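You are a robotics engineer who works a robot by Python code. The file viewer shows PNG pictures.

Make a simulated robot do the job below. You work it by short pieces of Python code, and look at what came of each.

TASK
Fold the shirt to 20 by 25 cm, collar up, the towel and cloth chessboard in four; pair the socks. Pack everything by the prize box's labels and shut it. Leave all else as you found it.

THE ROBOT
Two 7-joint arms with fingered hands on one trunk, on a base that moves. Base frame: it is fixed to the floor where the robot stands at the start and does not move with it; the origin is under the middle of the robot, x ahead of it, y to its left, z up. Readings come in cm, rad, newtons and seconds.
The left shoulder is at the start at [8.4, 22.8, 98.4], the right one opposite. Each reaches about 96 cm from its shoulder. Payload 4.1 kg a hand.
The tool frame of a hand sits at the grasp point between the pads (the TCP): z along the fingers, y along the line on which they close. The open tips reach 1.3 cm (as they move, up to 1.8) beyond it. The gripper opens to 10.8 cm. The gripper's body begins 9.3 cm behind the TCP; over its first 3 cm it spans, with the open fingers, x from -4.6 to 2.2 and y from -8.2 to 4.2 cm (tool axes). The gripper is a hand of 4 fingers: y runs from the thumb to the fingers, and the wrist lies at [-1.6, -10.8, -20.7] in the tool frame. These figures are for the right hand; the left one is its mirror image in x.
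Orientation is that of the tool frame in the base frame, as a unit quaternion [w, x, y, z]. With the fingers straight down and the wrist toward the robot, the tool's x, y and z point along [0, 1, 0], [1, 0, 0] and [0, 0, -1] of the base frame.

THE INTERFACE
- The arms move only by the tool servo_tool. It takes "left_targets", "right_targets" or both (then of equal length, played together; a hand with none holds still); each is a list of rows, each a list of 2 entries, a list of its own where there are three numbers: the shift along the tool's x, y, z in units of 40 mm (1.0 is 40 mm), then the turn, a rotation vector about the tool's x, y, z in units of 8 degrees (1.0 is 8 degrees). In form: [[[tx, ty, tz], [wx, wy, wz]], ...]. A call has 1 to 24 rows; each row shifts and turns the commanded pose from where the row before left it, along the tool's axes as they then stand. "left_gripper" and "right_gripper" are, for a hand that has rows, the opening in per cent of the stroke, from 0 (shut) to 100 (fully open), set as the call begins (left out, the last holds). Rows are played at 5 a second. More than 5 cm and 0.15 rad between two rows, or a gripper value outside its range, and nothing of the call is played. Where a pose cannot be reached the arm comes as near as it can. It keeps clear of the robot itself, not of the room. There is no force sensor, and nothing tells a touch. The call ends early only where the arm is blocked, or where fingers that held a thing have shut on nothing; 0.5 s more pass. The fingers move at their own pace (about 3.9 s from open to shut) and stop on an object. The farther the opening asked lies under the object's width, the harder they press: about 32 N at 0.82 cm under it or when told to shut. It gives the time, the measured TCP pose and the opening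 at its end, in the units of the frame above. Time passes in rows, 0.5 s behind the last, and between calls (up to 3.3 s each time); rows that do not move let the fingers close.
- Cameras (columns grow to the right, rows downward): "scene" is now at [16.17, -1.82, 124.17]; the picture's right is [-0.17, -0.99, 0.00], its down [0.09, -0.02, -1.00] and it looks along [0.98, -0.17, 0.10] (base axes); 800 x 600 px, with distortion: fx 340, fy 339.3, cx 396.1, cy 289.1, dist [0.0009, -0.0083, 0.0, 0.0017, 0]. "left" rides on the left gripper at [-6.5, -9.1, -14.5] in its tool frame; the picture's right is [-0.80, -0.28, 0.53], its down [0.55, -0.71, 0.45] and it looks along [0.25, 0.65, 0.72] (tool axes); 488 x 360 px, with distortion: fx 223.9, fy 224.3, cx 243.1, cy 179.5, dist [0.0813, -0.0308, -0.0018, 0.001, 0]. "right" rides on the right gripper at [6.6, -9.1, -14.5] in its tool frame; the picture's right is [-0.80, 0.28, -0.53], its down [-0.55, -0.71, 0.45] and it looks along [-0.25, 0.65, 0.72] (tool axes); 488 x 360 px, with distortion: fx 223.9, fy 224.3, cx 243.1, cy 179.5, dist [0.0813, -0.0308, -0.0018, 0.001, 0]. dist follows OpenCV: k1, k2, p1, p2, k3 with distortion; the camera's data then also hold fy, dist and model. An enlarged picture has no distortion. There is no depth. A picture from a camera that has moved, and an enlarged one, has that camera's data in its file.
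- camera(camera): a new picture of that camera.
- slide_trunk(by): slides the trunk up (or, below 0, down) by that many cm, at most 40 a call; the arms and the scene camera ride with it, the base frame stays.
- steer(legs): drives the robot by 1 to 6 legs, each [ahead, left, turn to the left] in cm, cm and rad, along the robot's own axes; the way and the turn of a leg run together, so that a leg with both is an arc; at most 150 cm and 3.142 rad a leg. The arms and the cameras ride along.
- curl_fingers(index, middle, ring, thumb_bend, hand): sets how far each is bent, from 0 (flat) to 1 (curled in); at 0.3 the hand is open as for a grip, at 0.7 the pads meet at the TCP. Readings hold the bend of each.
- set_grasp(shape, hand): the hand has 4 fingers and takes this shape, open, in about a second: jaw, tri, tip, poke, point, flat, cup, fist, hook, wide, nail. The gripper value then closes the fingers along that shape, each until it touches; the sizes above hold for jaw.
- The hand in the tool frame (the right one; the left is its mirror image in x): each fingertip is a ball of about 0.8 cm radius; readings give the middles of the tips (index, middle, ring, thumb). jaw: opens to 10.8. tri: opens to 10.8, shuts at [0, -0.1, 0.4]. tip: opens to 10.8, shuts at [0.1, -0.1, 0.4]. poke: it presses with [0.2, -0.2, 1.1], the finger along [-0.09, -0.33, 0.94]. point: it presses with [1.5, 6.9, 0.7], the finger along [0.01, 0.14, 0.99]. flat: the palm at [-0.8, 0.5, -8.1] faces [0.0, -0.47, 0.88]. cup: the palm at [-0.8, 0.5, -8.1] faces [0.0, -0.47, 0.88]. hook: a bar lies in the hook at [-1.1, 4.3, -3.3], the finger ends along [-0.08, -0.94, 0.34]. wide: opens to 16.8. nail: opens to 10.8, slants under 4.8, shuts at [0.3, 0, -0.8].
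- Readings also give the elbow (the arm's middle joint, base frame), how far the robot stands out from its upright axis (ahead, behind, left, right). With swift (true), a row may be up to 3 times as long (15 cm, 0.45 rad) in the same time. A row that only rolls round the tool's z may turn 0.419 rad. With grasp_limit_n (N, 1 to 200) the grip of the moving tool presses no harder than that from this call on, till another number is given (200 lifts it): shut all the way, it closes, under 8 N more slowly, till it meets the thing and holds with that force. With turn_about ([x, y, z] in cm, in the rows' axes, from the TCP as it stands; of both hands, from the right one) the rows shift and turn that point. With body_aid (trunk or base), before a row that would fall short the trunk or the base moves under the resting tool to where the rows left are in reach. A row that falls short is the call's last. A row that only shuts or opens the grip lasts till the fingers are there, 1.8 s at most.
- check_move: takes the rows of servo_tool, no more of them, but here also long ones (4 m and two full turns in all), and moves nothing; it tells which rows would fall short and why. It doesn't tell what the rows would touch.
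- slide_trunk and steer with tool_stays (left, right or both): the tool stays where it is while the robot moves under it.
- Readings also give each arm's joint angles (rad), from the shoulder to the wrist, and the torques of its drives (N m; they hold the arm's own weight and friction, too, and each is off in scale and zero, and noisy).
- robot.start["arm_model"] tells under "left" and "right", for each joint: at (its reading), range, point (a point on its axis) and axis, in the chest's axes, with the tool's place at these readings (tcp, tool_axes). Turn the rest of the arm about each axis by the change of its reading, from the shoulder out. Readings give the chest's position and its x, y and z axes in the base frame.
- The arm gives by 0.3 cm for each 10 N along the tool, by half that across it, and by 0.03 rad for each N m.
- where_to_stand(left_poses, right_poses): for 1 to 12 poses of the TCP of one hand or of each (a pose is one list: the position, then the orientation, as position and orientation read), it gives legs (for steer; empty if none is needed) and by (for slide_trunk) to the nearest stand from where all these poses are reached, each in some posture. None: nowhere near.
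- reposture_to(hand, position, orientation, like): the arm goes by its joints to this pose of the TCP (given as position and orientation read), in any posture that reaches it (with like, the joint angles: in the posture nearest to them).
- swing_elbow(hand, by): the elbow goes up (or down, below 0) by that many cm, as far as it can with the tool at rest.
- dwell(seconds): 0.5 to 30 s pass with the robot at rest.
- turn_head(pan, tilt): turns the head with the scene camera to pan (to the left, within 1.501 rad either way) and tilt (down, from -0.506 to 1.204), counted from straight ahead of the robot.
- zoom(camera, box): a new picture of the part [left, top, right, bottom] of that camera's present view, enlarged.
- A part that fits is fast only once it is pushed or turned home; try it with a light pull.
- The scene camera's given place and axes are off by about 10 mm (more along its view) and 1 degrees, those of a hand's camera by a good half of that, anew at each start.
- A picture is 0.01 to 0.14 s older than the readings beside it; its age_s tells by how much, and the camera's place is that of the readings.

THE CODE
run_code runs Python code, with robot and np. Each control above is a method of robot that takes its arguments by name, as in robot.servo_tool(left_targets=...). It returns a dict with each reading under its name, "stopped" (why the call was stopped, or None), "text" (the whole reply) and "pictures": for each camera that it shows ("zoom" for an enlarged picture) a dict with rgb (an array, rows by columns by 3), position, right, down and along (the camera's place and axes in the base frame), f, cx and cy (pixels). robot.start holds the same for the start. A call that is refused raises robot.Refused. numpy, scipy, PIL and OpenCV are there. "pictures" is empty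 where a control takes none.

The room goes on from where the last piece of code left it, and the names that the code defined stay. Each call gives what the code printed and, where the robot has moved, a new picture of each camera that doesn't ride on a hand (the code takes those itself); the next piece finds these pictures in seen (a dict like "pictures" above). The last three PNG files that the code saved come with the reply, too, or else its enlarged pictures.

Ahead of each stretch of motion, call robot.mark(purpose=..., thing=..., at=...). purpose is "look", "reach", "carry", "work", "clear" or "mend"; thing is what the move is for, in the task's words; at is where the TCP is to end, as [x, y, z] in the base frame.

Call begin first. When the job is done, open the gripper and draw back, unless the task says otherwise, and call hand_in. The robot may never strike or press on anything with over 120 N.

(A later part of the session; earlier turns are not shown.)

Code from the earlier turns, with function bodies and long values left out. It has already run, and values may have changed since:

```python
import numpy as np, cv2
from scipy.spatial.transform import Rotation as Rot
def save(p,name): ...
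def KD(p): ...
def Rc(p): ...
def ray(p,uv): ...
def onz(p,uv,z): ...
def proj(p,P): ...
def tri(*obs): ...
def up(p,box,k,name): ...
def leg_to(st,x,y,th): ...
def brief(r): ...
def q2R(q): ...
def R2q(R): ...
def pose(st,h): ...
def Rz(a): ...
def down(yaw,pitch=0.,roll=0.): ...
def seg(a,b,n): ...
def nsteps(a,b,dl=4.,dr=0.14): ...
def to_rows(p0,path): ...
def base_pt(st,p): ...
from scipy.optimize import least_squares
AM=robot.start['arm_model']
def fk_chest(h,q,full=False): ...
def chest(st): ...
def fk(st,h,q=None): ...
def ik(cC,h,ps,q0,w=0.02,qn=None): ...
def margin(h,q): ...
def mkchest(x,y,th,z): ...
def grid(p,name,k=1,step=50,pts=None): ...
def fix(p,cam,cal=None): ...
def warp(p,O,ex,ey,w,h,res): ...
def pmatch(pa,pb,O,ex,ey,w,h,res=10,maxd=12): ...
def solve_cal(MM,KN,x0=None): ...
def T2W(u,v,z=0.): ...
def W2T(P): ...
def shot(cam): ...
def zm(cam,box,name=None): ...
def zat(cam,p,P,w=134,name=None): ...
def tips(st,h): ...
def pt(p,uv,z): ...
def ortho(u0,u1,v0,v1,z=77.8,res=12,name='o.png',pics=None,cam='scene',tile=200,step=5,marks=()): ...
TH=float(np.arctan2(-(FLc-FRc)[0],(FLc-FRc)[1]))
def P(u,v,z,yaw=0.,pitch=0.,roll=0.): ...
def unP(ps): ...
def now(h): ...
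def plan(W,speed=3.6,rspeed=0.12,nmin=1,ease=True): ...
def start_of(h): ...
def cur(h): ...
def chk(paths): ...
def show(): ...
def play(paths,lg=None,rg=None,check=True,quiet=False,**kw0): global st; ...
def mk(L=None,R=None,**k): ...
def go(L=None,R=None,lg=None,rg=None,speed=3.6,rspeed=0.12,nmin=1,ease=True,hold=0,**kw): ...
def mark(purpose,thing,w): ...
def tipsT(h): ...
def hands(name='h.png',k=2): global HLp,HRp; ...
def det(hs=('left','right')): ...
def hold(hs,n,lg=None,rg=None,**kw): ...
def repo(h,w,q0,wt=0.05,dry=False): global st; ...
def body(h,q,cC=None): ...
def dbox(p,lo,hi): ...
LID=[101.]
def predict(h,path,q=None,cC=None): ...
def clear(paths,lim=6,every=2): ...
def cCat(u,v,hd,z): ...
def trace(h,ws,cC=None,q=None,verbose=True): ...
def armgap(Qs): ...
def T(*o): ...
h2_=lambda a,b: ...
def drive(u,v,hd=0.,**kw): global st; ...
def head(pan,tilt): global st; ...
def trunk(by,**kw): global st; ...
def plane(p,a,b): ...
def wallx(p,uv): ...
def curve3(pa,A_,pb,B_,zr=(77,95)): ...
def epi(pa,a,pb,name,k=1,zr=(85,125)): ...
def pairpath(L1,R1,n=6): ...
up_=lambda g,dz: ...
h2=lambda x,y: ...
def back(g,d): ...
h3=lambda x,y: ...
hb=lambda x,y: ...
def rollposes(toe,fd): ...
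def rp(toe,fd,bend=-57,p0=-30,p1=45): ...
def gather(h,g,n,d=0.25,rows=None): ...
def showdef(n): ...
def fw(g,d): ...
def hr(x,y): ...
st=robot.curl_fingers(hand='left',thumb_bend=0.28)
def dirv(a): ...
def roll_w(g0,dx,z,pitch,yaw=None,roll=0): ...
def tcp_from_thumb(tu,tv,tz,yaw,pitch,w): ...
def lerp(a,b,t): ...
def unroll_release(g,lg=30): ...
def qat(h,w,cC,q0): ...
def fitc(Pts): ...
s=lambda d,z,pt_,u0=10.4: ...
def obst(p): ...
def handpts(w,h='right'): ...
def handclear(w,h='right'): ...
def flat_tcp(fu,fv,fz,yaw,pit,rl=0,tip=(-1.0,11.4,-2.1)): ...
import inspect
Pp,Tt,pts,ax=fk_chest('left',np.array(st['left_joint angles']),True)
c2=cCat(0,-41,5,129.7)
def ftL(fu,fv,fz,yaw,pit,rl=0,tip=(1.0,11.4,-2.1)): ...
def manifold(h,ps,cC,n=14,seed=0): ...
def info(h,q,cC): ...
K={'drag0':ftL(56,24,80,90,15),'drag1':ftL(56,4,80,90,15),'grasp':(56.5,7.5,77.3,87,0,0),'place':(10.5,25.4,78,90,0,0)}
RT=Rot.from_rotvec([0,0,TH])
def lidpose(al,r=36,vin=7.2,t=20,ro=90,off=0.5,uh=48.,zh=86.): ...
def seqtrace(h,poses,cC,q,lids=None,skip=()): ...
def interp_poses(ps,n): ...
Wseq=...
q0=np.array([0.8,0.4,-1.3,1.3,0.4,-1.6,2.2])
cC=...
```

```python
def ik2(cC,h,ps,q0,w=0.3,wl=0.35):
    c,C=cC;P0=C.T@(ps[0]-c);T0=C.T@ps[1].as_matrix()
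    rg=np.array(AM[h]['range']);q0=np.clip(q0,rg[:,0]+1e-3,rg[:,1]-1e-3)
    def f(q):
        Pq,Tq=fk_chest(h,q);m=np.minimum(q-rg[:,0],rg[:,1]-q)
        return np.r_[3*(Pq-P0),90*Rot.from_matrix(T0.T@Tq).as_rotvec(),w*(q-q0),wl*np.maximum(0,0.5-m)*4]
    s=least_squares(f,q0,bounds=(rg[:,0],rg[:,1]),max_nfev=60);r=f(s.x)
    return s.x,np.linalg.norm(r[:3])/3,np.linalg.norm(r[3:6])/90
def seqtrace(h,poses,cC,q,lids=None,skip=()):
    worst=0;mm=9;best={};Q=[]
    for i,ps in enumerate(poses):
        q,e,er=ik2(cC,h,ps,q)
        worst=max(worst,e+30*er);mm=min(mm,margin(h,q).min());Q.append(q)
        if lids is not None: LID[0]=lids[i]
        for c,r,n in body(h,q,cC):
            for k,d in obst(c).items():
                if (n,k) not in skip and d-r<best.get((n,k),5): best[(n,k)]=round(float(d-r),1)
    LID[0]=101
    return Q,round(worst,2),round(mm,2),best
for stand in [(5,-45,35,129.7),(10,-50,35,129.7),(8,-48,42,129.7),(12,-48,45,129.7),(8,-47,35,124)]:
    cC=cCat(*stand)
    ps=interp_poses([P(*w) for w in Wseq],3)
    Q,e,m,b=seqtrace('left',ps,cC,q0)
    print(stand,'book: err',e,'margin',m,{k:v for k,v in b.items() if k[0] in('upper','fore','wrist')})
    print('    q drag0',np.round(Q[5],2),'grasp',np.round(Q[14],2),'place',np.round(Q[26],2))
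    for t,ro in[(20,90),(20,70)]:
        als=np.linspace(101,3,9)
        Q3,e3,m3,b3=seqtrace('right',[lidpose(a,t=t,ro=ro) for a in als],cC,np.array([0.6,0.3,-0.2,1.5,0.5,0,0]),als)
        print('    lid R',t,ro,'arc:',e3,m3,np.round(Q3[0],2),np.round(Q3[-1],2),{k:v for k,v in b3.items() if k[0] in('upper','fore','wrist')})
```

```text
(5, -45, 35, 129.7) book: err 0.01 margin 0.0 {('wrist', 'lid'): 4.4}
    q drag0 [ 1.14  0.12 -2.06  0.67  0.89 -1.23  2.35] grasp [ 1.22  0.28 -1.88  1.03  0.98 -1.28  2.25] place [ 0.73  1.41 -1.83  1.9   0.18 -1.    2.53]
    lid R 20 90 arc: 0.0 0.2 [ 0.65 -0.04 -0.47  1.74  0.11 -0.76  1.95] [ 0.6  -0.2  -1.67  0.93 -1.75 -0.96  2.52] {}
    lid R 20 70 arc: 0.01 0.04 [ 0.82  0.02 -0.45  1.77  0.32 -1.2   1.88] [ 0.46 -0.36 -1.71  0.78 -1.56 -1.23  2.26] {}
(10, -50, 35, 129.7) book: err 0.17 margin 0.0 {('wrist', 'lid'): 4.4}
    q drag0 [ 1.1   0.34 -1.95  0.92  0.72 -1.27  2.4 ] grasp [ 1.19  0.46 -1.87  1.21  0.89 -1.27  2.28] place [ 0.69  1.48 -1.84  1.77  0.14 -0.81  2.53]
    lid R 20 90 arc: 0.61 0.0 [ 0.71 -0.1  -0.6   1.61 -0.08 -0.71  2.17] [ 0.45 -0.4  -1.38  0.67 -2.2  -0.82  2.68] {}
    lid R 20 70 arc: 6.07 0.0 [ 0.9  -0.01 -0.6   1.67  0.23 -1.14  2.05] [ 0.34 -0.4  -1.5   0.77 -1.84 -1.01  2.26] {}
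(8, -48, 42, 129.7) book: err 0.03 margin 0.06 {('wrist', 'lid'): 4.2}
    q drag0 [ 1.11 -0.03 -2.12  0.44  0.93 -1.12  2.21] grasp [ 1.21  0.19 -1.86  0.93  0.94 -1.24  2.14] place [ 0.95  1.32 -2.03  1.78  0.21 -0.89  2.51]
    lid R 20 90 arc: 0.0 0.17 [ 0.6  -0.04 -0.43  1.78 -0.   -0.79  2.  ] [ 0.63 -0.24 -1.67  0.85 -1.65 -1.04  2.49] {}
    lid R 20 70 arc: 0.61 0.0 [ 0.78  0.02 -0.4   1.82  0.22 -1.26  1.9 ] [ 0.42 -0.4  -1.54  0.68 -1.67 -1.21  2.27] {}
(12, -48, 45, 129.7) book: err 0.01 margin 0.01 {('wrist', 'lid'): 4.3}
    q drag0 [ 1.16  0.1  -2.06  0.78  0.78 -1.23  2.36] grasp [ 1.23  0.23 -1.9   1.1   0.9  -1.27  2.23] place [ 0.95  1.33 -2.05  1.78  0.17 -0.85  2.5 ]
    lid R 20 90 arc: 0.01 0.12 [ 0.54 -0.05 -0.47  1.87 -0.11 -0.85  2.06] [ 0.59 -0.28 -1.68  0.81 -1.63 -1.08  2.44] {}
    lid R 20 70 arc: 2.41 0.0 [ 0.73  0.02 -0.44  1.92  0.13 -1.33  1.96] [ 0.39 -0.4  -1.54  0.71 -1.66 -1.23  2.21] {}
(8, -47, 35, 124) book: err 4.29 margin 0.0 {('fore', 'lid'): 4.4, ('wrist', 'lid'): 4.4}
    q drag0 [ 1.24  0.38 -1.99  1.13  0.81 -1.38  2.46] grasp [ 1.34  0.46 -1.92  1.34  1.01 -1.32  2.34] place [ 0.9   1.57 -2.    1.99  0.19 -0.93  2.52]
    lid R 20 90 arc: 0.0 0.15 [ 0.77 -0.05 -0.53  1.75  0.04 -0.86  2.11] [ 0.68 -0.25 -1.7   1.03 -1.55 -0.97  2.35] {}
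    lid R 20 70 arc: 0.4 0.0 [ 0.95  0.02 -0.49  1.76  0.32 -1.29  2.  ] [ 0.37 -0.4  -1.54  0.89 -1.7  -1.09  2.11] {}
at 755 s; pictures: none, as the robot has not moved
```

```python
for stand in [(5,-45,35,129.7),(6,-49,35,129.7),(4,-47,40,129.7)]:
    cC=cCat(*stand)
    ps=interp_poses([P(*w) for w in Wseq],3)
    Q,e,m,b=seqtrace('left',ps,cC,q0)
    print(stand)
    for p_,q in zip(ps,Q):
        mg=margin('left',q);Pp,Tt,pts,ax=fk_chest('left',q,True)
        print('  ',np.round(W2T(p_[0])),np.round(q,2),'j',mg.argmin()+1,round(mg.min(),2),'el',np.round(W2T(cC[0]+cC[1]@pts[3])))
```

```text
1.71  2.81] j 7 0.19 el [ 34.  -8. 121.]
   [57. -8. 80.] [ 1.3   0.01 -1.99  1.15  0.98 -1.65  2.67] j 7 0.33 el [ 33.  -9. 117.]
   [57. -1. 78.] [ 1.23  0.1  -1.97  1.07  0.88 -1.56  2.57] j 7 0.43 el [ 31.  -6. 115.]
   [57.  6. 77.] [ 1.2   0.14 -2.01  0.94  0.87 -1.42  2.49] j 7 0.52 el [ 29.  -4. 114.]
   [57. 13. 75.] [ 1.14  0.12 -2.06  0.67  0.89 -1.23  2.35] j 3 0.51 el [ 28.  -5. 112.]
   [57.  6. 75.] [ 1.17  0.11 -2.04  0.86  0.87 -1.37  2.47] j 2 0.51 el [ 29.  -5. 113.]
   [57. -1. 75.] [ 1.14  0.05 -1.96  0.93  0.8  -1.5   2.51] j 2 0.45 el [ 29.  -7. 112.]
   [57. -7. 75.] [ 1.13 -0.04 -1.93  0.94  0.79 -1.59  2.55] j 2 0.37 el [ 30. -11. 111.]
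   [57. -4. 79.] [ 1.24  0.12 -1.91  1.16  0.89 -1.56  2.54] j 6 0.45 el [ 30.  -5. 116.]
   [57. -0. 82.] [ 1.3   0.26 -1.87  1.28  0.95 -1.51  2.46] j 6 0.5 el [ 30.  -0. 119.]
   [57.  3. 86.] [ 1.35  0.38 -1.81  1.35  1.02 -1.47  2.35] j 6 0.54 el [ 28.   3. 123.]
   [57.  4. 83.] [ 1.31  0.35 -1.83  1.26  1.   -1.41  2.32] j 6 0.6 el [ 28.   3. 121.]
   [57.  6. 80.] [ 1.26  0.32 -1.86  1.15  0.98 -1.35  2.29] j 6 0.66 el [ 28.   2. 119.]
   [57.  7. 77.] [ 1.22  0.28 -1.88  1.03  0.98 -1.28  2.25] j 2 0.68 el [ 28.   0. 116.]
   [57.  2. 81.] [ 1.28  0.32 -1.85  1.27  0.96 -1.41  2.39] j 6 0.6 el [ 28.   2. 119.]
   [56. -4. 84.] [ 1.33  0.32 -1.82  1.44  0.98 -1.52  2.52] j 7 0.49 el [ 29.   1. 121.]
   [56. -9. 88.] [ 1.41  0.29 -1.81  1.57  1.05 -1.59  2.64] j 7 0.36 el [ 31.   0. 124.]
   [49. -8. 90.] [ 1.43  0.45 -1.82  1.89  1.03 -1.67  2.78] j 7 0.22 el [ 28.   5. 126.]
   [42. -7. 93.] [ 1.43  0.59 -1.84  2.16  1.01 -1.74  2.89] j 7 0.11 el [ 24.   9. 128.]
   [35. -6. 95.] [ 1.43  0.73 -1.87  2.4   0.97 -1.8   2.99] j 7 0.02 el [ 20.  12. 130.]
   [27.  3. 95.] [ 1.27  1.09 -1.89  2.51  0.7  -1.75  2.78] j 4 0.0 el [  6.  17. 129.]
   [19. 13. 95.] [ 1.15  1.45 -1.91  2.49  0.48 -1.52  2.54] j 4 0.02 el [ -8.  17. 133.]
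   [11. 22. 95.] [ 1.19  1.72 -2.07  2.35  0.38 -1.16  2.38] j 4 0.17 el [-16.  14. 138.]
   [11. 23. 89.] [ 1.08  1.61 -2.07  2.21  0.29 -1.1   2.48] j 4 0.3 el [-14.  16. 135.]
   [11. 24. 84.] [ 0.91  1.51 -1.98  2.06  0.23 -1.05  2.53] j 4 0.45 el [-12.  16. 130.]
   [10. 25. 78.] [ 0.73  1.41 -1.83  1.9   0.18 -1.    2.53] j 7 0.47 el [-12.  16. 125.]
   [10. 24. 85.] [ 0.79  1.54 -1.85  2.1   0.12 -1.11  2.49] j 4 0.41 el [-14.  16. 130.]
   [10. 22. 91.] [ 0.89  1.66 -1.91  2.29  0.08 -1.2   2.44] j 4 0.22 el [-16.  15. 134.]
   [10. 20. 98.] [ 1.07  1.78 -2.04  2.46  0.05 -1.26  2.37] j 4 0.05 el [-19.  13. 138.]
(6, -49, 35, 129.7)
   [ 53. -15.  87.] [ 1.4   0.16 -1.91  1.6   1.03 -1.84  2.85] j 7 0.15 el [ 33.  -8. 122.]
   [ 55. -12.  83.] [ 1.38  0.13 -2.    1.43  1.02 -1.7   2.79] j 7 0.21 el [ 34.  -9. 121.]
   [57. -8. 80.] [ 1.29  0.1  -1.99  1.21  0.94 -1.63  2.66] j 7 0.34 el [ 33. -10. 117.]
   [57. -1. 78.] [ 1.21  0.18 -1.96  1.11  0.83 -1.54  2.55] j 7 0.45 el [ 30.  -7. 115.]
   [57.  6. 77.] [ 1.18  0.21 -1.99  0.94  0.82 -1.38  2.45] j 7 0.55 el [ 29.  -6. 114.]
   [57. 13. 75.] [ 1.11  0.16 -2.04  0.62  0.88 -1.17  2.29] j 3 0.52 el [ 28.  -8. 111.]
   [57.  6. 75.] [ 1.15  0.17 -2.02  0.86  0.83 -1.32  2.44] j 3 0.54 el [ 29.  -7. 113.]
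   [57. -1. 75.] [ 1.15  0.13 -1.98  0.97  0.79 -1.45  2.51] j 7 0.49 el [ 30.  -9. 113.]
   [57. -7. 75.] [ 1.13  0.06 -1.93  1.01  0.76 -1.57  2.55] j 6 0.44 el [ 30. -11. 111.]
   [57. -4. 79.] [ 1.22  0.21 -1.9   1.19  0.84 -1.53  2.51] j 6 0.48 el [ 30.  -6. 116.]
   [57. -0. 82.] [ 1.28  0.34 -1.84  1.29  0.9  -1.49  2.41] j 6 0.52 el [ 29.  -2. 119.]
   [57.  3. 86.] [ 1.32  0.44 -1.79  1.34  0.98 -1.44  2.29] j 6 0.57 el [ 27.   1. 122.]
   [57.  4. 83.] [ 1.28  0.41 -1.81  1.25  0.96 -1.38  2.26] j 6 0.63 el [ 27.   0. 120.]
   [57.  6. 80.] [ 1.24  0.38 -1.83  1.13  0.95 -1.31  2.23] j 6 0.69 el [ 27.  -1. 118.]
   [57.  7. 77.] [ 1.19  0.33 -1.85  1.    0.95 -1.24  2.19] j 3 0.71 el [ 27.  -2. 116.]
   [57.  2. 81.] [ 1.25  0.38 -1.82  1.27  0.92 -1.38  2.34] j 6 0.63 el [ 27.  -0. 119.]
   [56. -4. 84.] [ 1.3   0.4  -1.79  1.45  0.93 -1.51  2.46] j 6 0.5 el [ 28.  -0. 121.]
   [56. -9. 88.] [ 1.39  0.38 -1.8   1.6   1.   -1.58  2.6 ] j 7 0.41 el [ 30.  -1. 124.]
   [49. -8. 90.] [ 1.4   0.54 -1.82  1.91  0.98 -1.65  2.72] j 7 0.28 el [ 26.   4. 126.]
   [42. -7. 93.] [ 1.39  0.7  -1.83  2.17  0.94 -1.72  2.81] j 7 0.19 el [ 22.   7. 128.]
   [35. -6. 95.] [ 1.38  0.85 -1.86  2.4   0.89 -1.78  2.88] j 4 0.11 el [ 17.  10. 129.]
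   [27.  3. 95.] [ 1.25  1.2  -1.89  2.47  0.65 -1.66  2.67] j 4 0.04 el [  3.  14. 131.]
   [19. 13. 95.] [ 1.27  1.51 -2.06  2.41  0.47 -1.36  2.5 ] j 4 0.1 el [ -8.  13. 136.]
   [11. 22. 95.] [ 1.21  1.74 -2.07  2.24  0.41 -1.05  2.31] j 4 0.27 el [-16.  10. 138.]
   [11. 23. 89.] [ 1.09  1.64 -2.07  2.11  0.31 -0.99  2.42] j 4 0.4 el [-13.  11. 135.]
   [11. 24. 84.] [ 0.97  1.53 -2.04  1.96  0.24 -0.93  2.51] j 7 0.49 el [-11.  12. 131.]
   [10. 25. 78.] [ 0.79  1.42 -1.9   1.79  0.2  -0.88  2.52] j 7 0.48 el [-11.  12. 126.]
   [10. 24. 85.] [ 0.84  1.56 -1.9   2.    0.14 -0.99  2.48] j 4 0.51 el [-13.  12. 131.]
   [10. 22. 91.] [ 0.94  1.69 -1.95  2.19  0.09 -1.07  2.42] j 4 0.32 el [-16.  10. 135.]
   [10. 20. 98.] [ 1.1   1.82 -2.04  2.36  0.07 -1.12  2.33] j 4 0.16 el [-19.   8. 139.]
(4, -47, 40, 129.7)
   [ 53. -15.  87.] [ 1.41 -0.02 -1.9   1.4   1.02 -1.81  2.75] j 6 0.19 el [ 30. -10. 121.]
   [ 55. -12.  83.] [ 1.38 -0.06 -1.98  1.21  1.02 -1.68  2.67] j 6 0.33 el [ 30. -11. 119.]
   [57. -8. 80.] [ 1.28 -0.11 -2.    0.94  0.96 -1.58  2.53] j 2 0.29 el [ 29. -13. 115.]
   [57. -1. 78.] [ 1.21 -0.05 -1.97  0.81  0.85 -1.47  2.41] j 2 0.35 el [ 28. -11. 113.]
   [57.  6. 77.] [ 1.15 -0.08 -2.05  0.53  0.91 -1.27  2.27] j 2 0.32 el [ 27. -12. 111.]
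   [57. 13. 75.] [ 1.16 -0.1  -2.53  0.37  1.37 -1.02  2.22] j 3 0.04 el [ 26. -12. 111.]
   [57.  6. 75.] [ 1.14 -0.18 -2.39  0.37  1.23 -1.14  2.25] j 3 0.18 el [ 27. -15. 110.]
   [57. -1. 75.] [ 1.14 -0.15 -2.08  0.59  0.91 -1.34  2.36] j 2 0.26 el [ 27. -14. 111.]
   [57. -7. 75.] [ 1.12 -0.2  -2.    0.65  0.83 -1.45  2.41] j 2 0.2 el [ 28. -17. 110.]
   [57. -4. 79.] [ 1.2  -0.01 -1.86  0.92  0.82 -1.5   2.37] j 2 0.39 el [ 27. -10. 114.]
   [57. -0. 82.] [ 1.26  0.13 -1.78  1.06  0.88 -1.48  2.29] j 6 0.52 el [ 27.  -5. 117.]
   [57.  3. 86.] [ 1.31  0.24 -1.72  1.12  0.96 -1.46  2.17] j 6 0.55 el [ 25.  -1. 120.]
   [57.  4. 83.] [ 1.27  0.2  -1.74  1.01  0.94 -1.39  2.14] j 2 0.6 el [ 26.  -2. 118.]
   [57.  6. 80.] [ 1.23  0.15 -1.77  0.87  0.94 -1.31  2.09] j 2 0.55 el [ 26.  -4. 116.]
   [57.  7. 77.] [ 1.19  0.06 -1.82  0.66  0.97 -1.21  2.02] j 2 0.46 el [ 26.  -7. 114.]
   [57.  2. 81.] [ 1.25  0.17 -1.77  1.04  0.92 -1.38  2.22] j 2 0.57 el [ 26.  -3. 117.]
   [56. -4. 84.] [ 1.3   0.2  -1.74  1.25  0.92 -1.51  2.36] j 6 0.5 el [ 26.  -2. 119.]
   [56. -9. 88.] [ 1.43  0.19 -1.81  1.42  1.05 -1.54  2.52] j 6 0.47 el [ 28.  -3. 124.]
   [49. -8. 90.] [ 1.46  0.36 -1.83  1.76  1.03 -1.61  2.67] j 7 0.33 el [ 25.   2. 127.]
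   [42. -7. 93.] [ 1.47  0.52 -1.84  2.05  1.01 -1.68  2.79] j 7 0.22 el [ 21.   6. 129.]
   [35. -6. 95.] [ 1.47  0.67 -1.86  2.29  0.97 -1.74  2.87] j 7 0.13 el [ 16.   9. 130.]
   [27.  3. 95.] [ 1.35  1.01 -1.9   2.4   0.74 -1.67  2.7 ] j 4 0.11 el [  4.  15. 131.]
   [19. 13. 95.] [ 1.31  1.33 -2.    2.39  0.56 -1.45  2.51] j 4 0.13 el [ -8.  15. 134.]
   [11. 22. 95.] [ 1.3   1.58 -2.07  2.25  0.47 -1.15  2.32] j 4 0.26 el [-17.  13. 137.]
   [11. 23. 89.] [ 1.18  1.48 -2.07  2.12  0.38 -1.08  2.4 ] j 4 0.39 el [-15.  14. 134.]
   [11. 24. 84.] [ 1.08  1.39 -2.07  1.97  0.31 -1.02  2.47] j 3 0.5 el [-13.  14. 130.]
   [10. 25. 78.] [ 0.95  1.29 -2.01  1.8   0.26 -0.95  2.51] j 7 0.49 el [-12.  14. 126.]
   [10. 24. 85.] [ 1.02  1.41 -2.02  2.02  0.2  -1.07  2.46] j 4 0.5 el [-15.  14. 130.]
   [10. 22. 91.] [ 1.13  1.53 -2.07  2.21  0.16 -1.16  2.41] j 4 0.31 el [-17.  13. 134.]
   [10. 20. 98.] [ 1.23  1.65 -2.07  2.38  0.15 -1.24  2.31] j 4 0.14 el [-20.  11. 137.]
at 755 s; pictures: none, as the robot has not moved
```

```python
Wseq=[ftL(52,-4,90,90,15),ftL(56,6,84,92,15),ftL(56,23.5,80,92,15),ftL(56.5,3,80,90,15),(57,3,84,88,0,4),(57,7,77.3,88,0,4),(56,-8,84,88,0,0),(45,-7,89,88,0,0),(37,4,90,88,0,0),(26,18,90,88,0,0),(11,25,88,90,0,0),(10.5,25.4,78,90,0,0),(8,25,92,90,0,0),(-10,25,92,100,0,0)]
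stand=(7,-49,35,129.7);cC=cCat(*stand)
ps=interp_poses([P(*w) for w in Wseq],2)
Q,e,m,b=seqtrace('left',ps,cC,q0);print(e,m,b)
for p_,q in zip(ps,Q):
    mg=margin('left',q);Pp,Tt,pts,ax=fk_chest('left',q,True)
    print('  ',np.round(W2T(p_[0])),np.round(q,2),'j',mg.argmin()+1,round(mg.min(),2),'el',np.round(W2T(cC[0]+cC[1]@pts[3])))
def R2T(stand,a,l):
    h=np.radians(stand[2]);return stand[0]+a*np.cos(h)-l*np.sin(h),stand[1]+a*np.sin(h)+l*np.cos(h)
qr=np.array(st['right_joint angles'])
for z in (129.7,120):
  cC=cCat(7,-49,35,z)
  for t,ro in[(20,90),(10,90),(30,90),(20,105)]:
    park=R2T(stand,36,-30)
    ps=interp_poses([P(*R2T(stand,47,-36.6),100+z-129.7,100,5,0),P(*park,98+z-129.7,90,5,0),lidpose(101,vin=-6,t=t,ro=ro),lidpose(101,t=t,ro=ro)],6)
    Q2,e2,m2,b2=seqtrace('right',ps,cC,qr)
    als=np.linspace(101,3,9)
    Q3,e3,m3,b3=seqtrace('right',[lidpose(a,t=t,ro=ro) for a in als],cC,Q2[-1],als)
    print(z,'from now: lid R',t,ro,'to',e2,m2,{k:v for k,v in b2.items() if k[1]=='backwall'},'arc:',e3,m3,np.round(Q3[0],2),np.round(Q3[-1],2),{k:v for k,v in b3.items() if k[0] in('upper','fore','wrist')})
    Q3,e3,m3,b3=seqtrace('right',[lidpose(a,t=t,ro=ro) for a in als],cC,np.array([0.6,0.3,-0.2,1.5,0.5,0,0]),als)
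    print('       elbow down:',e3,m3,np.round(Q3[0],2),np.round(Q3[-1],2),{k:v for k,v in b3.items() if k[0] in('upper','fore','wrist')})
```

```text
0.01 0.2 {('cam', 'backwall'): 2.8, ('palm', 'box'): 2.7, ('palm', 'lid'): 1.8, ('thenar', 'table'): 1.6, ('wrist', 'lid'): 4.3, ('cuff', 'box'): 4.9, ('cuff', 'lid'): 2.8, ('palm', 'table'): 4.2}
   [55. -9. 82.] [ 1.2   0.21 -1.83  1.42  0.77 -1.81  2.66] j 6 0.2 el [ 31.  -6. 115.]
   [57. -4. 79.] [ 1.21  0.18 -1.92  1.2   0.81 -1.63  2.6 ] j 6 0.38 el [ 31.  -7. 115.]
   [57.  4. 77.] [ 1.18  0.24 -1.96  1.04  0.79 -1.44  2.49] j 7 0.51 el [ 29.  -5. 114.]
   [57. 13. 75.] [ 1.12  0.22 -2.01  0.73  0.82 -1.21  2.34] j 3 0.55 el [ 29.  -6. 112.]
   [57.  3. 75.] [ 1.15  0.19 -1.99  0.99  0.78 -1.42  2.5 ] j 7 0.5 el [ 30.  -6. 113.]
   [57. -7. 75.] [ 1.12  0.08 -1.92  1.07  0.74 -1.59  2.57] j 6 0.41 el [ 31. -10. 111.]
   [57. -2. 80.] [ 1.22  0.28 -1.87  1.27  0.84 -1.52  2.48] j 6 0.49 el [ 30.  -3. 117.]
   [57.  3. 84.] [ 1.28  0.45 -1.79  1.34  0.95 -1.43  2.3 ] j 6 0.57 el [ 28.   1. 121.]
   [57.  5. 81.] [ 1.24  0.41 -1.81  1.22  0.93 -1.35  2.26] j 6 0.66 el [ 28.   0. 119.]
   [57.  7. 77.] [ 1.19  0.36 -1.84  1.06  0.92 -1.26  2.21] j 3 0.73 el [ 28.  -1. 116.]
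   [56. -0. 81.] [ 1.23  0.4  -1.81  1.35  0.88 -1.43  2.4 ] j 6 0.58 el [ 28.   0. 118.]
   [56. -8. 84.] [ 1.28  0.37 -1.79  1.55  0.91 -1.57  2.57] j 7 0.43 el [ 29.  -1. 120.]
   [50. -8. 86.] [ 1.3   0.51 -1.8   1.81  0.89 -1.64  2.67] j 7 0.33 el [ 26.   3. 122.]
   [45. -7. 89.] [ 1.3   0.63 -1.81  2.04  0.87 -1.71  2.76] j 7 0.25 el [ 23.   6. 124.]
   [41. -2. 89.] [ 1.26  0.81 -1.81  2.12  0.78 -1.67  2.68] j 7 0.32 el [ 17.  10. 125.]
   [37.  4. 90.] [ 1.21  0.98 -1.81  2.17  0.7  -1.6   2.59] j 4 0.35 el [ 11.  12. 126.]
   [32. 11. 90.] [ 1.15  1.18 -1.82  2.17  0.59 -1.46  2.48] j 4 0.34 el [  3.  14. 128.]
   [26. 18. 90.] [ 1.11  1.36 -1.85  2.12  0.53 -1.27  2.37] j 4 0.4 el [ -3.  14. 130.]
   [18. 22. 89.] [ 1.05  1.51 -1.91  2.1   0.42 -1.12  2.37] j 4 0.41 el [ -9.  13. 132.]
   [11. 25. 88.] [ 0.97  1.63 -1.95  2.04  0.31 -0.94  2.38] j 4 0.48 el [-13.  11. 134.]
   [11. 25. 83.] [ 0.89  1.53 -1.95  1.92  0.24 -0.9   2.48] j 7 0.52 el [-11.  12. 131.]
   [10. 25. 78.] [ 0.75  1.44 -1.87  1.79  0.18 -0.87  2.52] j 7 0.49 el [-11.  12. 126.]
   [ 9. 25. 85.] [ 0.82  1.6  -1.86  1.97  0.24 -0.9   2.42] j 4 0.54 el [-14.  11. 132.]
   [ 8. 25. 92.] [ 0.92  1.77 -1.87  2.12  0.34 -0.92  2.3 ] j 4 0.39 el [-17.   9. 137.]
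   [-1. 25. 92.] [ 0.86  1.9  -1.97  2.11  0.2  -0.79  2.43] j 4 0.4 el [-20.   6. 140.]
   [-10.  25.  92.] [ 0.82  2.   -2.08  2.04  0.04 -0.65  2.6 ] j 7 0.4 el [-23.   4. 142.]
129.7 from now: lid R 20 90 to 3.24 0.0 {('fore', 'backwall'): 3.0, ('wrist', 'backwall'): -5.0, ('cuff', 'backwall'): -1.8, ('palm', 'backwall'): -0.2, ('thenar', 'backwall'): 2.5} arc: 0.01 0.06 [ 0.79  0.1  -0.72  1.6  -0.08 -0.65  2.42] [ 0.62 -0.34 -1.67  0.71 -1.77 -0.96  2.62] {}
       elbow down: 0.01 0.06 [ 0.71 -0.08 -0.53  1.62  0.01 -0.7   2.07] [ 0.62 -0.34 -1.67  0.71 -1.77 -0.96  2.62] {}
129.7 from now: lid R 10 90 to 3.24 0.0 {('fore', 'backwall'): 3.0, ('wrist', 'backwall'): -5.0, ('cuff', 'backwall'): -1.8, ('palm', 'backwall'): -0.2, ('thenar', 'backwall'): 2.5} arc: 1.11 0.0 [ 0.78  0.03 -0.73  1.6  -0.3  -0.83  2.54] [ 0.44 -0.4  -1.27  0.56 -2.48 -1.01  2.88] {}
       elbow down: 1.11 0.0 [ 0.72 -0.09 -0.61  1.59 -0.29 -0.81  2.35] [ 0.44 -0.4  -1.27  0.56 -2.48 -1.01  2.88] {}
129.7 from now: lid R 30 90 to 3.24 0.0 {('fore', 'backwall'): 3.0, ('wrist', 'backwall'): -5.0, ('cuff', 'backwall'): -1.8, ('palm', 'backwall'): -0.2, ('thenar', 'backwall'): 2.5} arc: 0.0 0.12 [ 0.78  0.09 -0.63  1.6   0.3  -0.54  2.05] [ 0.68 -0.28 -1.71  0.91 -1.45 -0.85  2.37] {}
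       elbow down: 0.0 0.12 [ 0.73 -0.03 -0.48  1.61  0.39 -0.64  1.79] [ 0.68 -0.28 -1.71  0.91 -1.45 -0.85  2.37] {}
129.7 from now: lid R 20 105 to 3.24 0.0 {('fore', 'backwall'): 3.0, ('wrist', 'backwall'): -5.0, ('cuff', 'backwall'): -1.8, ('palm', 'backwall'): -0.2, ('thenar', 'backwall'): 2.5} arc: 1.7 0.0 [ 0.64 -0.12 -0.54  1.42 -0.5  -0.28  2.56] [ 0.57 -0.23 -1.57  1.16  1.25  0.66 -0.67] {}
       elbow down: 1.7 0.0 [ 0.58 -0.27 -0.4   1.5  -0.12 -0.33  1.98] [ 0.57 -0.23 -1.57  1.16  1.25  0.66 -0.67] {}
120 from now: lid R 20 90 to 3.24 0.0 {('fore', 'backwall'): 3.0, ('wrist', 'backwall'): -5.0, ('cuff', 'backwall'): -1.8, ('palm', 'backwall'): -0.2, ('thenar', 'backwall'): 2.5} arc: 0.0 0.15 [ 0.94  0.1  -0.64  1.68  0.06 -0.85  2.36] [ 0.83 -0.26 -1.73  1.1  -1.36 -1.01  2.29] {}
       elbow down: 0.0 0.15 [ 0.89 -0.04 -0.5   1.68  0.08 -0.89  2.14] [ 0.83 -0.26 -1.73  1.1  -1.36 -1.01  2.29] {}
120 from now: lid R 10 90 to 3.24 0.0 {('fore', 'backwall'): 1.6, ('wrist', 'backwall'): -5.0, ('cuff', 'backwall'): -1.8, ('palm', 'backwall'): -0.2, ('thenar', 'backwall'): 2.5, ('upper', 'backwall'): 0.8} arc: 0.0 0.1 [ 0.97  0.07 -0.7   1.68 -0.14 -1.02  2.52] [ 0.74 -0.3  -1.67  0.92 -1.68 -1.08  2.5 ] {}
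       elbow down: 0.0 0.1 [ 0.91 -0.06 -0.58  1.67 -0.16 -1.01  2.34] [ 0.74 -0.3  -1.67  0.92 -1.68 -1.08  2.5 ] {}
120 from now: lid R 30 90 to 3.24 0.0 {('fore', 'backwall'): 3.0, ('wrist', 'backwall'): -5.0, ('cuff', 'backwall'): -1.8, ('palm', 'backwall'): -0.2, ('thenar', 'backwall'): 2.5} arc: 0.0 0.17 [ 0.93  0.1  -0.55  1.67  0.36 -0.73  2.08] [ 0.93 -0.23 -1.77  1.25 -1.02 -1.    2.1 ] {}
       elbow down: 0.0 0.17 [ 0.89 -0.01 -0.43  1.67  0.39 -0.8   1.91] [ 0.93 -0.23 -1.77  1.25 -1.02 -1.    2.1 ] {}
120 from now: lid R 20 105 to 3.24 0.0 {('fore', 'backwall'): 3.0, ('wrist', 'backwall'): -5.0, ('cuff', 'backwall'): -1.8, ('palm', 'backwall'): -0.2, ('thenar', 'backwall'): 2.5} arc: 0.01 0.23 [ 0.82 -0.03 -0.59  1.55 -0.33 -0.52  2.56] [ 0.89 -0.17 -1.64  1.09 -1.68 -0.77  2.64] {}
       elbow down: 0.01 0.23 [ 0.77 -0.16 -0.46  1.57 -0.2  -0.53  2.26] [ 0.89 -0.17 -1.64  1.09 -1.68 -0.77  2.64] {}
at 755 s; pictures: none, as the robot has not moved
```

```python
def T2R(stand,u,v):
    h=np.radians(stand[2]);du,dv=u-stand[0],v-stand[1];return du*np.cos(h)+dv*np.sin(h),-du*np.sin(h)+dv*np.cos(h)
x0,y0,t0=st['robot x, y, heading'];b0=W2T(np.array([x0,y0,0]));S0=(b0[0],b0[1],np.degrees(t0-TH),129.7);print(S0)
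S1=(-37,-16,-2,129.7);S2=(7,-49,36,129.7)
a,l=T2R(S2,48,-16);u,v=R2T(S0,a,l);wL=(u,v,91,75-S2[2]+S0[2],15,0);print('left park',a,l,wL)
gL=cur('left')
pL=mk(L=[up_(gL,7),(12.5,15,93,-20,4,0),wL])
print(chk(pL));Qs=clear(pL)
qL=Qs['left'][-1]
# right park
def rotpose(ps,Sa,Sb):
    t=W2T(ps[0]);a,l=T2R(Sa,t[0],t[1]);u,v=R2T(Sb,a,l)
    return (T2W(u,v,t[2]),Rot.from_rotvec([0,0,np.radians(Sb[2]-Sa[2])])*ps[1])
pr=(T2W(47,-49,97),Rot.from_rotvec([0,0,np.radians(-12)])*lidpose(95,t=25)[1])
cC2=cCat(*S2)
for q in sorted(manifold('right',pr,cC2,n=16),key=lambda q:q[2]): print('   ',*info('right',q,cC2))
```

```text
(np.float64(-24.40776981875658), np.float64(62.11766363290907), np.float64(-45.183088001360545), 129.7)
left park 52.56661009502446 2.598365470381868 (np.float64(14.486653699547585), np.float64(26.660311515487948), 91, np.float64(-6.183088001360545), 15, 0)
(True, 'every row is in reach')
 clear left {} end q [ 1.31  0.34 -1.85  2.01  0.73 -2.01  2.75] min margin 0.0
    [ 0.62  1.35 -2.14  2.41  1.47  1.36  0.69] m0.10 [ 58. -86. 122.] {}
    [ 0.22  1.38 -1.57  2.03 -1.83 -1.13 -2.02] m0.49 [ 53. -91. 120.] {}
    [ 0.22  1.38 -1.57  2.03 -1.83 -1.13 -2.02] m0.49 [ 52. -91. 120.] {}
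    [-0.13  1.35 -1.1   2.03 -1.96 -0.92 -1.93] m0.48 [ 47. -95. 119.] {}
    [-0.37  1.26 -0.74  2.04 -2.12 -0.73 -1.81] m0.47 [ 42. -97. 117.] {}
    [-0.76  0.53 -0.22  2.11 -0.47  0.43  2.38] m0.39 [ 16. -92. 105.] {}
    [-0.67  0.95 -0.17  2.15 -2.86 -0.37 -1.13] m0.00 [ 29. -98. 112.] {}
    [-0.69 -0.07  0.39  2.4   1.68 -1.04  0.33] m0.12 [  7. -74.  98.] {}
    [-0.66 -0.15  0.46  2.4   1.65 -1.14  0.34] m0.12 [  7. -71.  97.] {}
    [2.97 2.43 1.93 2.28 1.29 0.93 0.85] m0.00 [ 45. -94. 121.] {}
at 755 s; pictures: scene
```

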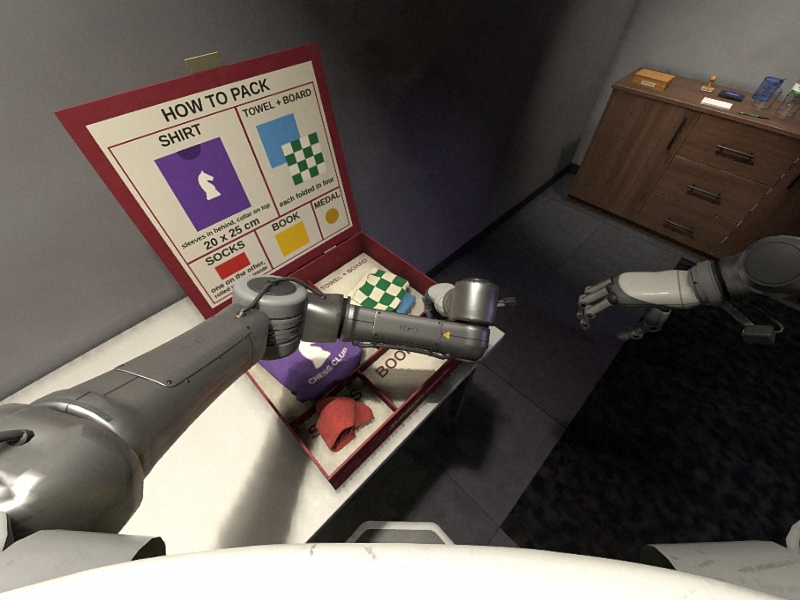

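```python
for relyaw,pit,z,ah in [(30,5,91,52.5),(25,8,91,54),(35,0,92,52.5)]:
    u,v=R2T(S0,ah,2.6);wL=(u,v,z,relyaw+S0[2],pit,0)
    pL=mk(L=[up_(gL,7),wL]);print(np.round(wL,1),chk(pL));Qs=clear(pL)
for z in (129.7,120):
    cC=cCat(*S2[:3],z)
    for t in (20,30):
        print(z,t)
        for q in sorted(manifold('right',lidpose(101,vin=-4,t=t),cC,n=14),key=lambda q:q[2]): print('   ',*info('right',q,cC))
        als=np.linspace(101,3,9)
        Q3,e3,m3,b3=seqtrace('right',[lidpose(a,t=t) for a in als],cC,np.array([1.1,0.5,-1.2,1.6,2.5,0.6,-0.3]),als)
        print('       B:',e3,m3,np.round(Q3[0],2),np.round(Q3[-1],2),{k:v for k,v in b3.items() if k[0] in('upper','fore','wrist')})
```

```text
[ 14.4  26.7  91.  -15.2   5.    0. ] (True, 'every row is in reach')
 clear left {} end q [ 0.96  0.43 -1.49  2.04  0.38 -2.01  2.21] min margin 0.0
[ 15.5  25.6  91.  -20.2   8.    0. ] (True, 'every row is in reach')
 clear left {('thenar', 'box'): (5.6, 0)} end q [ 0.99  0.45 -1.54  2.02  0.32 -1.94  2.16] min margin 0.07
[ 14.4  26.7  92.  -10.2   0.    0. ] (True, 'every row is in reach')
 clear left {} end q [ 1.01  0.45 -1.45  2.05  0.55 -2.01  2.3 ] min margin 0.0
129.7 20
    [ 2.01  0.57 -2.16  2.06  2.86  1.15  1.16] m0.00 [ 58. -44. 149.] {}
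    [ 2.01  0.57 -2.16  2.06  2.86  1.15  1.16] m0.00 [ 58. -44. 149.] {}
    [ 1.39  0.81 -1.71  1.91 -0.55 -0.84 -2.38] m0.60 [ 66. -56. 130.] {('upper', 'backwall'): -2.5, ('fore', 'backwall'): -1.6}
    [ 1.03  0.72 -1.27  1.93 -0.4  -0.74 -2.9 ] m0.10 [ 64. -58. 118.] {('upper', 'backwall'): -0.4, ('fore', 'backwall'): 0.8}
    [ 0.65  0.37 -0.76  1.99 -0.06 -0.76  2.5 ] m0.50 [ 53. -56. 102.] {}
    [ 0.83  0.58 -0.65  1.95 -2.86  0.72 -0.67] m0.00 [ 61. -58. 111.] {('upper', 'backwall'): 2.9, ('fore', 'backwall'): 3.1}
    [ 0.83  0.58 -0.65  1.95 -2.86  0.72 -0.67] m0.00 [ 61. -58. 111.] {('upper', 'backwall'): 2.9, ('fore', 'backwall'): 3.1}
    [ 0.83  0.58 -0.65  1.95 -2.86  0.72 -0.67] m0.00 [ 61. -58. 111.] {('upper', 'backwall'): 2.9, ('fore', 'backwall'): 3.1}
    [ 0.8   0.55 -0.61  1.94 -2.83  0.72 -0.74] m0.03 [ 60. -58. 109.] {('upper', 'backwall'): 3.8, ('fore', 'backwall'): 3.8}
    [ 0.78  0.54 -0.59  1.94 -2.82  0.73 -0.78] m0.04 [ 59. -58. 109.] {('upper', 'backwall'): 4.3, ('fore', 'backwall'): 4.3}
    [ 0.57  0.21 -0.27  1.89 -2.64  0.8  -1.39] m0.22 [ 49. -54. 100.] {}
    [ 0.57  0.2  -0.26  1.89 -2.64  0.81 -1.4 ] m0.23 [ 49. -53. 100.] {}
    [ 0.44 -0.4  -0.15  2.03  0.22 -1.07  1.36] m0.00 [ 30. -41.  99.] {}
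    [ 0.48 -0.08 -0.05  1.88 -2.59  0.91 -1.79] m0.28 [ 40. -48.  97.] {}
       B: 3.03 0.0 [ 1.88  0.44 -1.99  1.68  2.86  0.92  1.08] [ 0.58 -0.28 -1.63  1.19  1.62  0.92 -1.05] {('upper', 'backwall'): 2.3, ('fore', 'backwall'): 4.5}
129.7 30
    [ 1.65  0.82 -1.75  2.02  2.69  0.77  0.84] m0.17 [ 65. -54. 139.] {('upper', 'backwall'): -1.4, ('fore', 'backwall'): -0.0}
    [ 1.23  0.82 -1.49  1.78 -0.79 -0.5  -2.3 ] m0.70 [ 66. -59. 125.] {('upper', 'backwall'): -2.4, ('fore', 'backwall'): -2.3}
    [ 1.41  0.85 -1.42  1.99  2.86  0.61  0.48] m0.00 [ 66. -57. 132.] {('upper', 'backwall'): -2.7, ('fore', 'backwall'): -1.6}
    [ 1.01  0.76 -0.9   1.87 -2.86  0.43 -0.41] m0.00 [ 64. -60. 119.] {('upper', 'backwall'): -0.9, ('fore', 'backwall'): -0.9}
    [ 1.    0.75 -0.88  1.86 -2.83  0.43 -0.45] m0.03 [ 64. -60. 118.] {('upper', 'backwall'): -0.7, ('fore', 'backwall'): -0.7}
    [ 0.71  0.49 -0.81  1.94  0.1  -0.52  2.52] m0.48 [ 57. -58. 105.] {}
    [ 0.89  0.67 -0.74  1.82 -2.62  0.42 -0.79] m0.24 [ 62. -60. 114.] {('upper', 'backwall'): 1.1, ('fore', 'backwall'): 0.7}
    [ 0.87  0.66 -0.72  1.81 -2.58  0.42 -0.85] m0.28 [ 62. -60. 113.] {('upper', 'backwall'): 1.5, ('fore', 'backwall'): 1.0}
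    [ 0.83  0.62 -0.66  1.8  -2.51  0.44 -0.98] m0.36 [ 61. -59. 111.] {('upper', 'backwall'): 2.5, ('fore', 'backwall'): 1.9}
    [ 0.65  0.38 -0.39  1.75 -2.28  0.58 -1.52] m0.58 [ 54. -56. 103.] {('fore', 'backwall'): 3.0}
    [ 0.63  0.34 -0.35  1.75 -2.27  0.61 -1.58] m0.60 [ 53. -56. 102.] {('fore', 'backwall'): 3.0}
    [ 0.59  0.25 -0.27  1.74 -2.25  0.68 -1.7 ] m0.61 [ 51. -54. 101.] {('fore', 'backwall'): 3.2}
    [ 0.49 -0.32 -0.07  2.    0.51 -1.12  1.26] m0.08 [ 33. -42.  99.] {}
    [ 0.52 -0.02 -0.03  1.74 -2.27  0.89 -2.  ] m0.38 [ 43. -49.  98.] {('fore', 'backwall'): 4.1}
       B: 1.01 0.0 [ 1.71  0.55 -1.76  1.66  2.72  0.68  0.93] [ 0.64 -0.23 -1.56  1.35  1.97  0.82 -1.35] {('upper', 'backwall'): 2.3, ('fore', 'backwall'): 3.2}
120 20
    [ 1.55  0.89 -1.66  2.01 -0.31 -0.81 -2.48] m0.51 [ 66. -57. 127.] {('upper', 'backwall'): -2.4, ('fore', 'backwall'): -1.4}
    [ 1.34  0.84 -1.03  2.01 -2.86  0.81 -0.11] m0.01 [ 66. -58. 121.] {('upper', 'backwall'): -2.8, ('fore', 'backwall'): -1.6}
    [ 1.14  0.74 -0.77  1.98 -2.75  0.83 -0.43] m0.11 [ 65. -57. 113.] {('upper', 'backwall'): -1.8, ('fore', 'backwall'): -1.0}
    [ 0.86  0.44 -0.74  2.07  0.09 -0.95  2.57] m0.43 [ 58. -53.  99.] {}
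    [ 1.1   0.71 -0.72  1.98 -2.74  0.84 -0.5 ] m0.13 [ 65. -57. 111.] {('upper', 'backwall'): -1.3, ('fore', 'backwall'): -0.6}
    [ 1.09  0.7  -0.71  1.98 -2.73  0.84 -0.51] m0.13 [ 65. -57. 111.] {('upper', 'backwall'): -1.2, ('fore', 'backwall'): -0.6}
    [ 1.05  0.66 -0.65  1.97 -2.71  0.85 -0.59] m0.15 [ 64. -56. 109.] {('upper', 'backwall'): -0.6, ('fore', 'backwall'): -0.0}
    [ 0.86  0.42 -0.37  1.95 -2.64  0.94 -1.01] m0.22 [ 59. -53. 100.] {('upper', 'backwall'): 4.7, ('fore', 'backwall'): 4.6}
    [ 0.8   0.3  -0.26  1.94 -2.63  0.99 -1.18] m0.23 [ 56. -51.  97.] {}
    [ 0.76  0.21 -0.19  1.94 -2.63  1.03 -1.29] m0.23 [ 53. -49.  95.] {}
    [ 0.66 -0.3  -0.17  2.07  0.16 -1.23  1.62] m0.10 [ 37. -39.  92.] {}
    [ 0.71  0.02 -0.05  1.94 -2.65  1.1  -1.52] m0.22 [ 48. -46.  93.] {}
       B: 6.99 0.0 [ 2.34  0.23 -2.46  1.7   2.86  0.92  1.75] [ 0.77 -0.2  -1.57  1.53  1.97  0.97 -1.36] {}
120 30
    [ 1.9   0.88 -1.79  2.04  2.86  0.7   0.89] m0.00 [ 62. -55. 138.] {('upper', 'backwall'): 1.1, ('fore', 'backwall'): 2.2}
    [ 1.9   0.88 -1.79  2.04  2.86  0.7   0.89] m0.00 [ 62. -55. 138.] {('upper', 'backwall'): 1.1, ('fore', 'backwall'): 2.2}
    [ 1.5   0.92 -1.61  1.87 -0.59 -0.52 -2.26] m0.64 [ 66. -59. 125.] {('upper', 'backwall'): -2.7, ('fore', 'backwall'): -2.6}
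    [ 1.28  0.87 -1.34  1.92 -0.34 -0.5  -2.7 ] m0.30 [ 66. -59. 118.] {('upper', 'backwall'): -2.8, ('fore', 'backwall'): -2.2}
    [ 1.29  0.87 -1.    1.91 -2.75  0.49 -0.25] m0.11 [ 66. -59. 119.] {('upper', 'backwall'): -2.9, ('fore', 'backwall'): -2.5}
    [ 1.16  0.8  -0.84  1.87 -2.59  0.51 -0.53] m0.27 [ 66. -59. 115.] {('upper', 'backwall'): -2.3, ('fore', 'backwall'): -2.2}
    [ 1.13  0.79 -0.8   1.87 -2.55  0.52 -0.6 ] m0.31 [ 66. -59. 114.] {('upper', 'backwall'): -2.1, ('fore', 'backwall'): -2.1}
    [ 0.88  0.55 -0.77  2.02  0.25 -0.69  2.56] m0.45 [ 61. -56. 102.] {('upper', 'backwall'): 2.8, ('fore', 'backwall'): 3.9}
    [ 1.06  0.73 -0.71  1.85 -2.48  0.54 -0.75] m0.38 [ 65. -58. 111.] {('upper', 'backwall'): -1.3, ('fore', 'backwall'): -1.5}
    [ 1.05  0.72 -0.69  1.85 -2.46  0.55 -0.79] m0.40 [ 65. -58. 110.] {('upper', 'backwall'): -1.1, ('fore', 'backwall'): -1.3}
    [ 0.86  0.49 -0.41  1.82 -2.33  0.71 -1.22] m0.53 [ 60. -55. 101.] {('upper', 'backwall'): 3.5, ('fore', 'backwall'): 2.8}
    [ 0.81  0.39 -0.31  1.81 -2.32  0.78 -1.36] m0.54 [ 58. -53.  98.] {('fore', 'backwall'): 2.9}
    [ 0.69 -0.27 -0.06  2.05  0.44 -1.25  1.49] m0.13 [ 39. -39.  93.] {}
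    [ 0.71  0.02  0.01  1.81 -2.37  1.04 -1.75] m0.43 [ 48. -46.  93.] {('fore', 'backwall'): 3.4}
       B: 5.47 0.0 [ 2.04  0.54 -1.99  1.7   2.8   0.7   1.22] [ 0.84 -0.18 -1.49  1.61  2.29  0.95 -1.58] {}
at 755 s; pictures: scene
```

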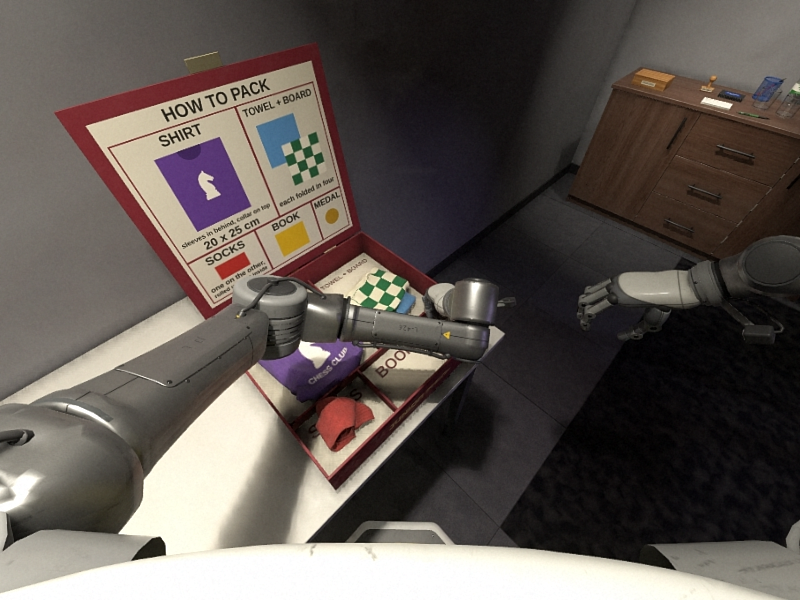

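```python
cC=cCat(*S2);res=[]
for ro0,t0_ in [(90,0),(90,15),(70,0),(70,15),(50,0),(50,15)]:
    ms=manifold('left',lidpose(101,t=t0_,ro=ro0,r=38),cC,n=12)
    ms=sorted(ms,key=lambda q:-margin('left',q).min())[:3]
    for qs in ms:
        for ro1,t1 in [(90,25),(70,25),(105,25)]:
            als=np.linspace(101,3,8);f=np.linspace(0,1,8)
            Q3,e3,m3,b3=seqtrace('left',[lidpose(a,r=38,t=t0_+(t1-t0_)*k,ro=ro0+(ro1-ro0)*k) for a,k in zip(als,f)],cC,qs,als)
            if e3<0.1: res.append((m3,ro0,t0_,ro1,t1,np.round(Q3[0],2),np.round(Q3[-1],2),{k:v for k,v in b3.items() if k[0] in('upper','fore','wrist')}))
for r_ in sorted(res,key=lambda r:-r[0])[:16]: print(*r_)
```

```text
0.29 90 15 105 25 [ 0.82  0.06 -0.53  1.55 -0.89 -1.53 -0.73] [-0.39  0.24 -0.33  1.7  -1.7  -1.52  1.85] {}
0.29 90 15 105 25 [ 0.84  0.1  -0.57  1.56 -0.84 -1.57 -0.7 ] [-0.39  0.24 -0.33  1.7  -1.7  -1.52  1.85] {}
0.26 90 0 105 25 [ 0.73  0.08 -0.47  1.77 -0.69 -1.39 -0.91] [-0.4   0.23 -0.31  1.7  -1.72 -1.5   1.85] {}
0.25 90 0 105 25 [ 0.91  0.43 -0.84  1.83 -0.42 -1.62 -0.52] [-0.39  0.24 -0.33  1.7  -1.7  -1.52  1.85] {}
0.19 90 0 90 25 [ 0.73  0.08 -0.47  1.77 -0.69 -1.39 -0.91] [-0.52  0.3  -0.28  1.78 -1.78 -1.24  2.  ] {}
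0.18 90 0 90 25 [ 0.91  0.43 -0.84  1.83 -0.42 -1.62 -0.52] [-0.49  0.39 -0.37  1.78 -1.7  -1.35  1.98] {}
0.18 90 15 90 25 [ 0.82  0.06 -0.53  1.55 -0.89 -1.53 -0.73] [-0.51  0.34 -0.31  1.78 -1.75 -1.28  1.99] {}
0.18 90 15 90 25 [ 0.84  0.1  -0.57  1.56 -0.84 -1.57 -0.7 ] [-0.51  0.34 -0.31  1.78 -1.75 -1.28  1.99] {}
0.18 70 15 105 25 [ 0.94 -0.08 -0.3   1.51 -0.75 -1.71 -0.81] [-0.4   0.21 -0.3   1.7  -1.73 -1.48  1.85] {}
0.13 70 0 105 25 [ 0.87  0.01 -0.33  1.75 -0.51 -1.66 -0.87] [-0.41  0.18 -0.26  1.7  -1.76 -1.44  1.86] {}
0.08 70 15 90 25 [ 0.94 -0.08 -0.3   1.51 -0.75 -1.71 -0.81] [-0.52  0.3  -0.28  1.78 -1.78 -1.24  2.  ] {}
0.06 90 0 105 25 [ 1.85  0.74 -2.08  2.    0.33 -1.62  0.61] [-0.39  0.24 -0.33  1.7  -1.7  -1.52  1.85] {}
0.06 70 0 90 25 [ 0.87  0.01 -0.33  1.75 -0.51 -1.66 -0.87] [-0.53  0.28 -0.26  1.78 -1.8  -1.21  2.  ] {}
0.05 90 0 70 25 [ 0.73  0.08 -0.47  1.77 -0.69 -1.39 -0.91] [-0.63  0.5  -0.25  1.82 -1.88 -1.    2.28] {}
0.05 90 0 70 25 [ 0.91  0.43 -0.84  1.83 -0.42 -1.62 -0.52] [-0.62  0.53 -0.28  1.81 -1.85 -1.03  2.27] {}
0.04 90 15 70 25 [ 0.82  0.06 -0.53  1.55 -0.89 -1.53 -0.73] [-0.63  0.52 -0.27  1.82 -1.86 -1.02  2.28] {}
at 755 s; pictures: none, as the robot has not moved
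```

```python
u,v=R2T(S0,57,0);wL=(u,v,91,25+S0[2],8,0)
gR=cur('right');u,v=R2T(S0,36,-27);wR=(u,v,91,55+S0[2],5,0)
print(np.round(wL,1),np.round(wR,1))
pW=mk(L=[up_(gL,7),wL],R=[lerp(gR,wR,0.45),wR]);print(chk(pW),len(pW['left']));Qs=clear(pW);print(armgap(Qs))
qL=Qs['left'][-1];qR=Qs['right'][-1]
def arc(Sa,Sb,n=10):
    d=np.array(T2R(Sa,Sb[0],Sb[1]));t=np.radians(Sb[2]-Sa[2])
    M=lambda t:np.array([[np.sin(t),-(1-np.cos(t))],[1-np.cos(t),np.sin(t)]])/t
    a=np.linalg.solve(M(t),d);out=[]
    for f in np.linspace(0,1,n+1)[1:]:
        e=M(t*f)@a*f;u,v=R2T(Sa,*e);out.append((u,v,Sa[2]+np.degrees(t*f),Sa[3]))
    return out
for s in arc(S0,S1)+arc(S1,S2):
    cC=cCat(*s);a,l=T2R(s,3.5,5);dl=np.hypot(max(abs(a)-31,0),max(abs(l)-31,0))-3
    print(np.round(s[:3]),'leg gap',round(dl,1),info('left',qL,cC)[2:],info('right',qR,cC)[2:])
```

```text
[ 15.8  21.7  91.  -20.2   8.    0. ] [-18.2  17.5  91.    9.8   5.    0. ]
(True, 'every row is in reach') 7
 clear left {('thenar', 'box'): (5.6, 0)} end q [ 1.04  0.39 -1.52  1.89  0.35 -1.88  2.12] min margin 0.13
 clear right {} end q [-0.03  1.46 -0.8   2.5   0.59 -0.5   0.3 ] min margin 0.02
 arm gap (10.8, 'cam', 'palm', 1)
None
[-28.  55. -41.] leg gap 22.8 (array([ 23.,  50., 112.]), {}) (array([-62.,   3., 123.]), {})
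[-32.  48. -37.] leg gap 19.6 (array([ 20.,  47., 112.]), {}) (array([-61.,  -7., 123.]), {})
[-34.  40. -32.] leg gap 16.7 (array([ 17.,  43., 112.]), {}) (array([-60., -17., 123.]), {})
[-37.  32. -28.] leg gap 14.1 (array([ 15.,  39., 112.]), {}) (array([-58., -26., 123.]), {})
[-38.  24. -24.] leg gap 11.9 (array([ 12.,  35., 112.]), {}) (array([-55., -36., 123.]), {})
[-39.  16. -19.] leg gap 10.0 (array([ 10.,  31., 112.]), {}) (array([-51., -45., 123.]), {})
[-40.   8. -15.] leg gap 8.4 (array([  9.,  26., 112.]), {}) (array([-47., -54., 123.]), {})
[-39.   0. -11.] leg gap 7.1 (array([  8.,  22., 112.]), {}) (array([-42., -62., 123.]), {})
[-38.  -8.  -6.] leg gap 6.3 (array([  7.,  17., 112.]), {}) (array([-36., -70., 123.]), {})
[-37. -16.  -2.] leg gap 5.7 (array([  6.,  12., 112.]), {}) (array([-30., -78., 123.]), {})
[-34. -21.   2.] leg gap 4.0 (array([  7.,  11., 112.]), {}) (array([-23., -82., 123.]), {})
[-30. -25.   6.] leg gap 2.4 (array([  9.,   9., 112.]), {}) (array([-15., -85., 123.]), {})
[-26. -29.   9.] leg gap 0.9 (array([ 10.,   7., 112.]), {}) (array([ -8., -88., 123.]), {})
[-22. -33.  13.] leg gap -0.4 (array([ 12.,   6., 112.]), {}) (array([  0., -91., 123.]), {})
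[-18. -36.  17.] leg gap -0.4 (array([ 14.,   5., 112.]), {}) (array([  9., -93., 123.]), {})
[-13. -39.  21.] leg gap 1.6 (array([ 16.,   3., 112.]), {}) (array([ 17., -94., 123.]), {})
[ -8. -42.  25.] leg gap 4.1 (array([ 17.,   2., 112.]), {}) (array([ 25., -95., 123.]), {})
[ -3. -45.  28.] leg gap 6.6 (array([ 19.,   1., 112.]), {}) (array([ 34., -95., 123.]), {})
[  2. -47.  32.] leg gap 9.1 (array([ 21.,   1., 112.]), {}) (array([ 42., -95., 123.]), {})
[  7. -49.  36.] leg gap 11.7 (array([ 24.,  -0., 112.]), {}) (array([ 50., -94., 123.]), {})
at 755 s; pictures: scene
```

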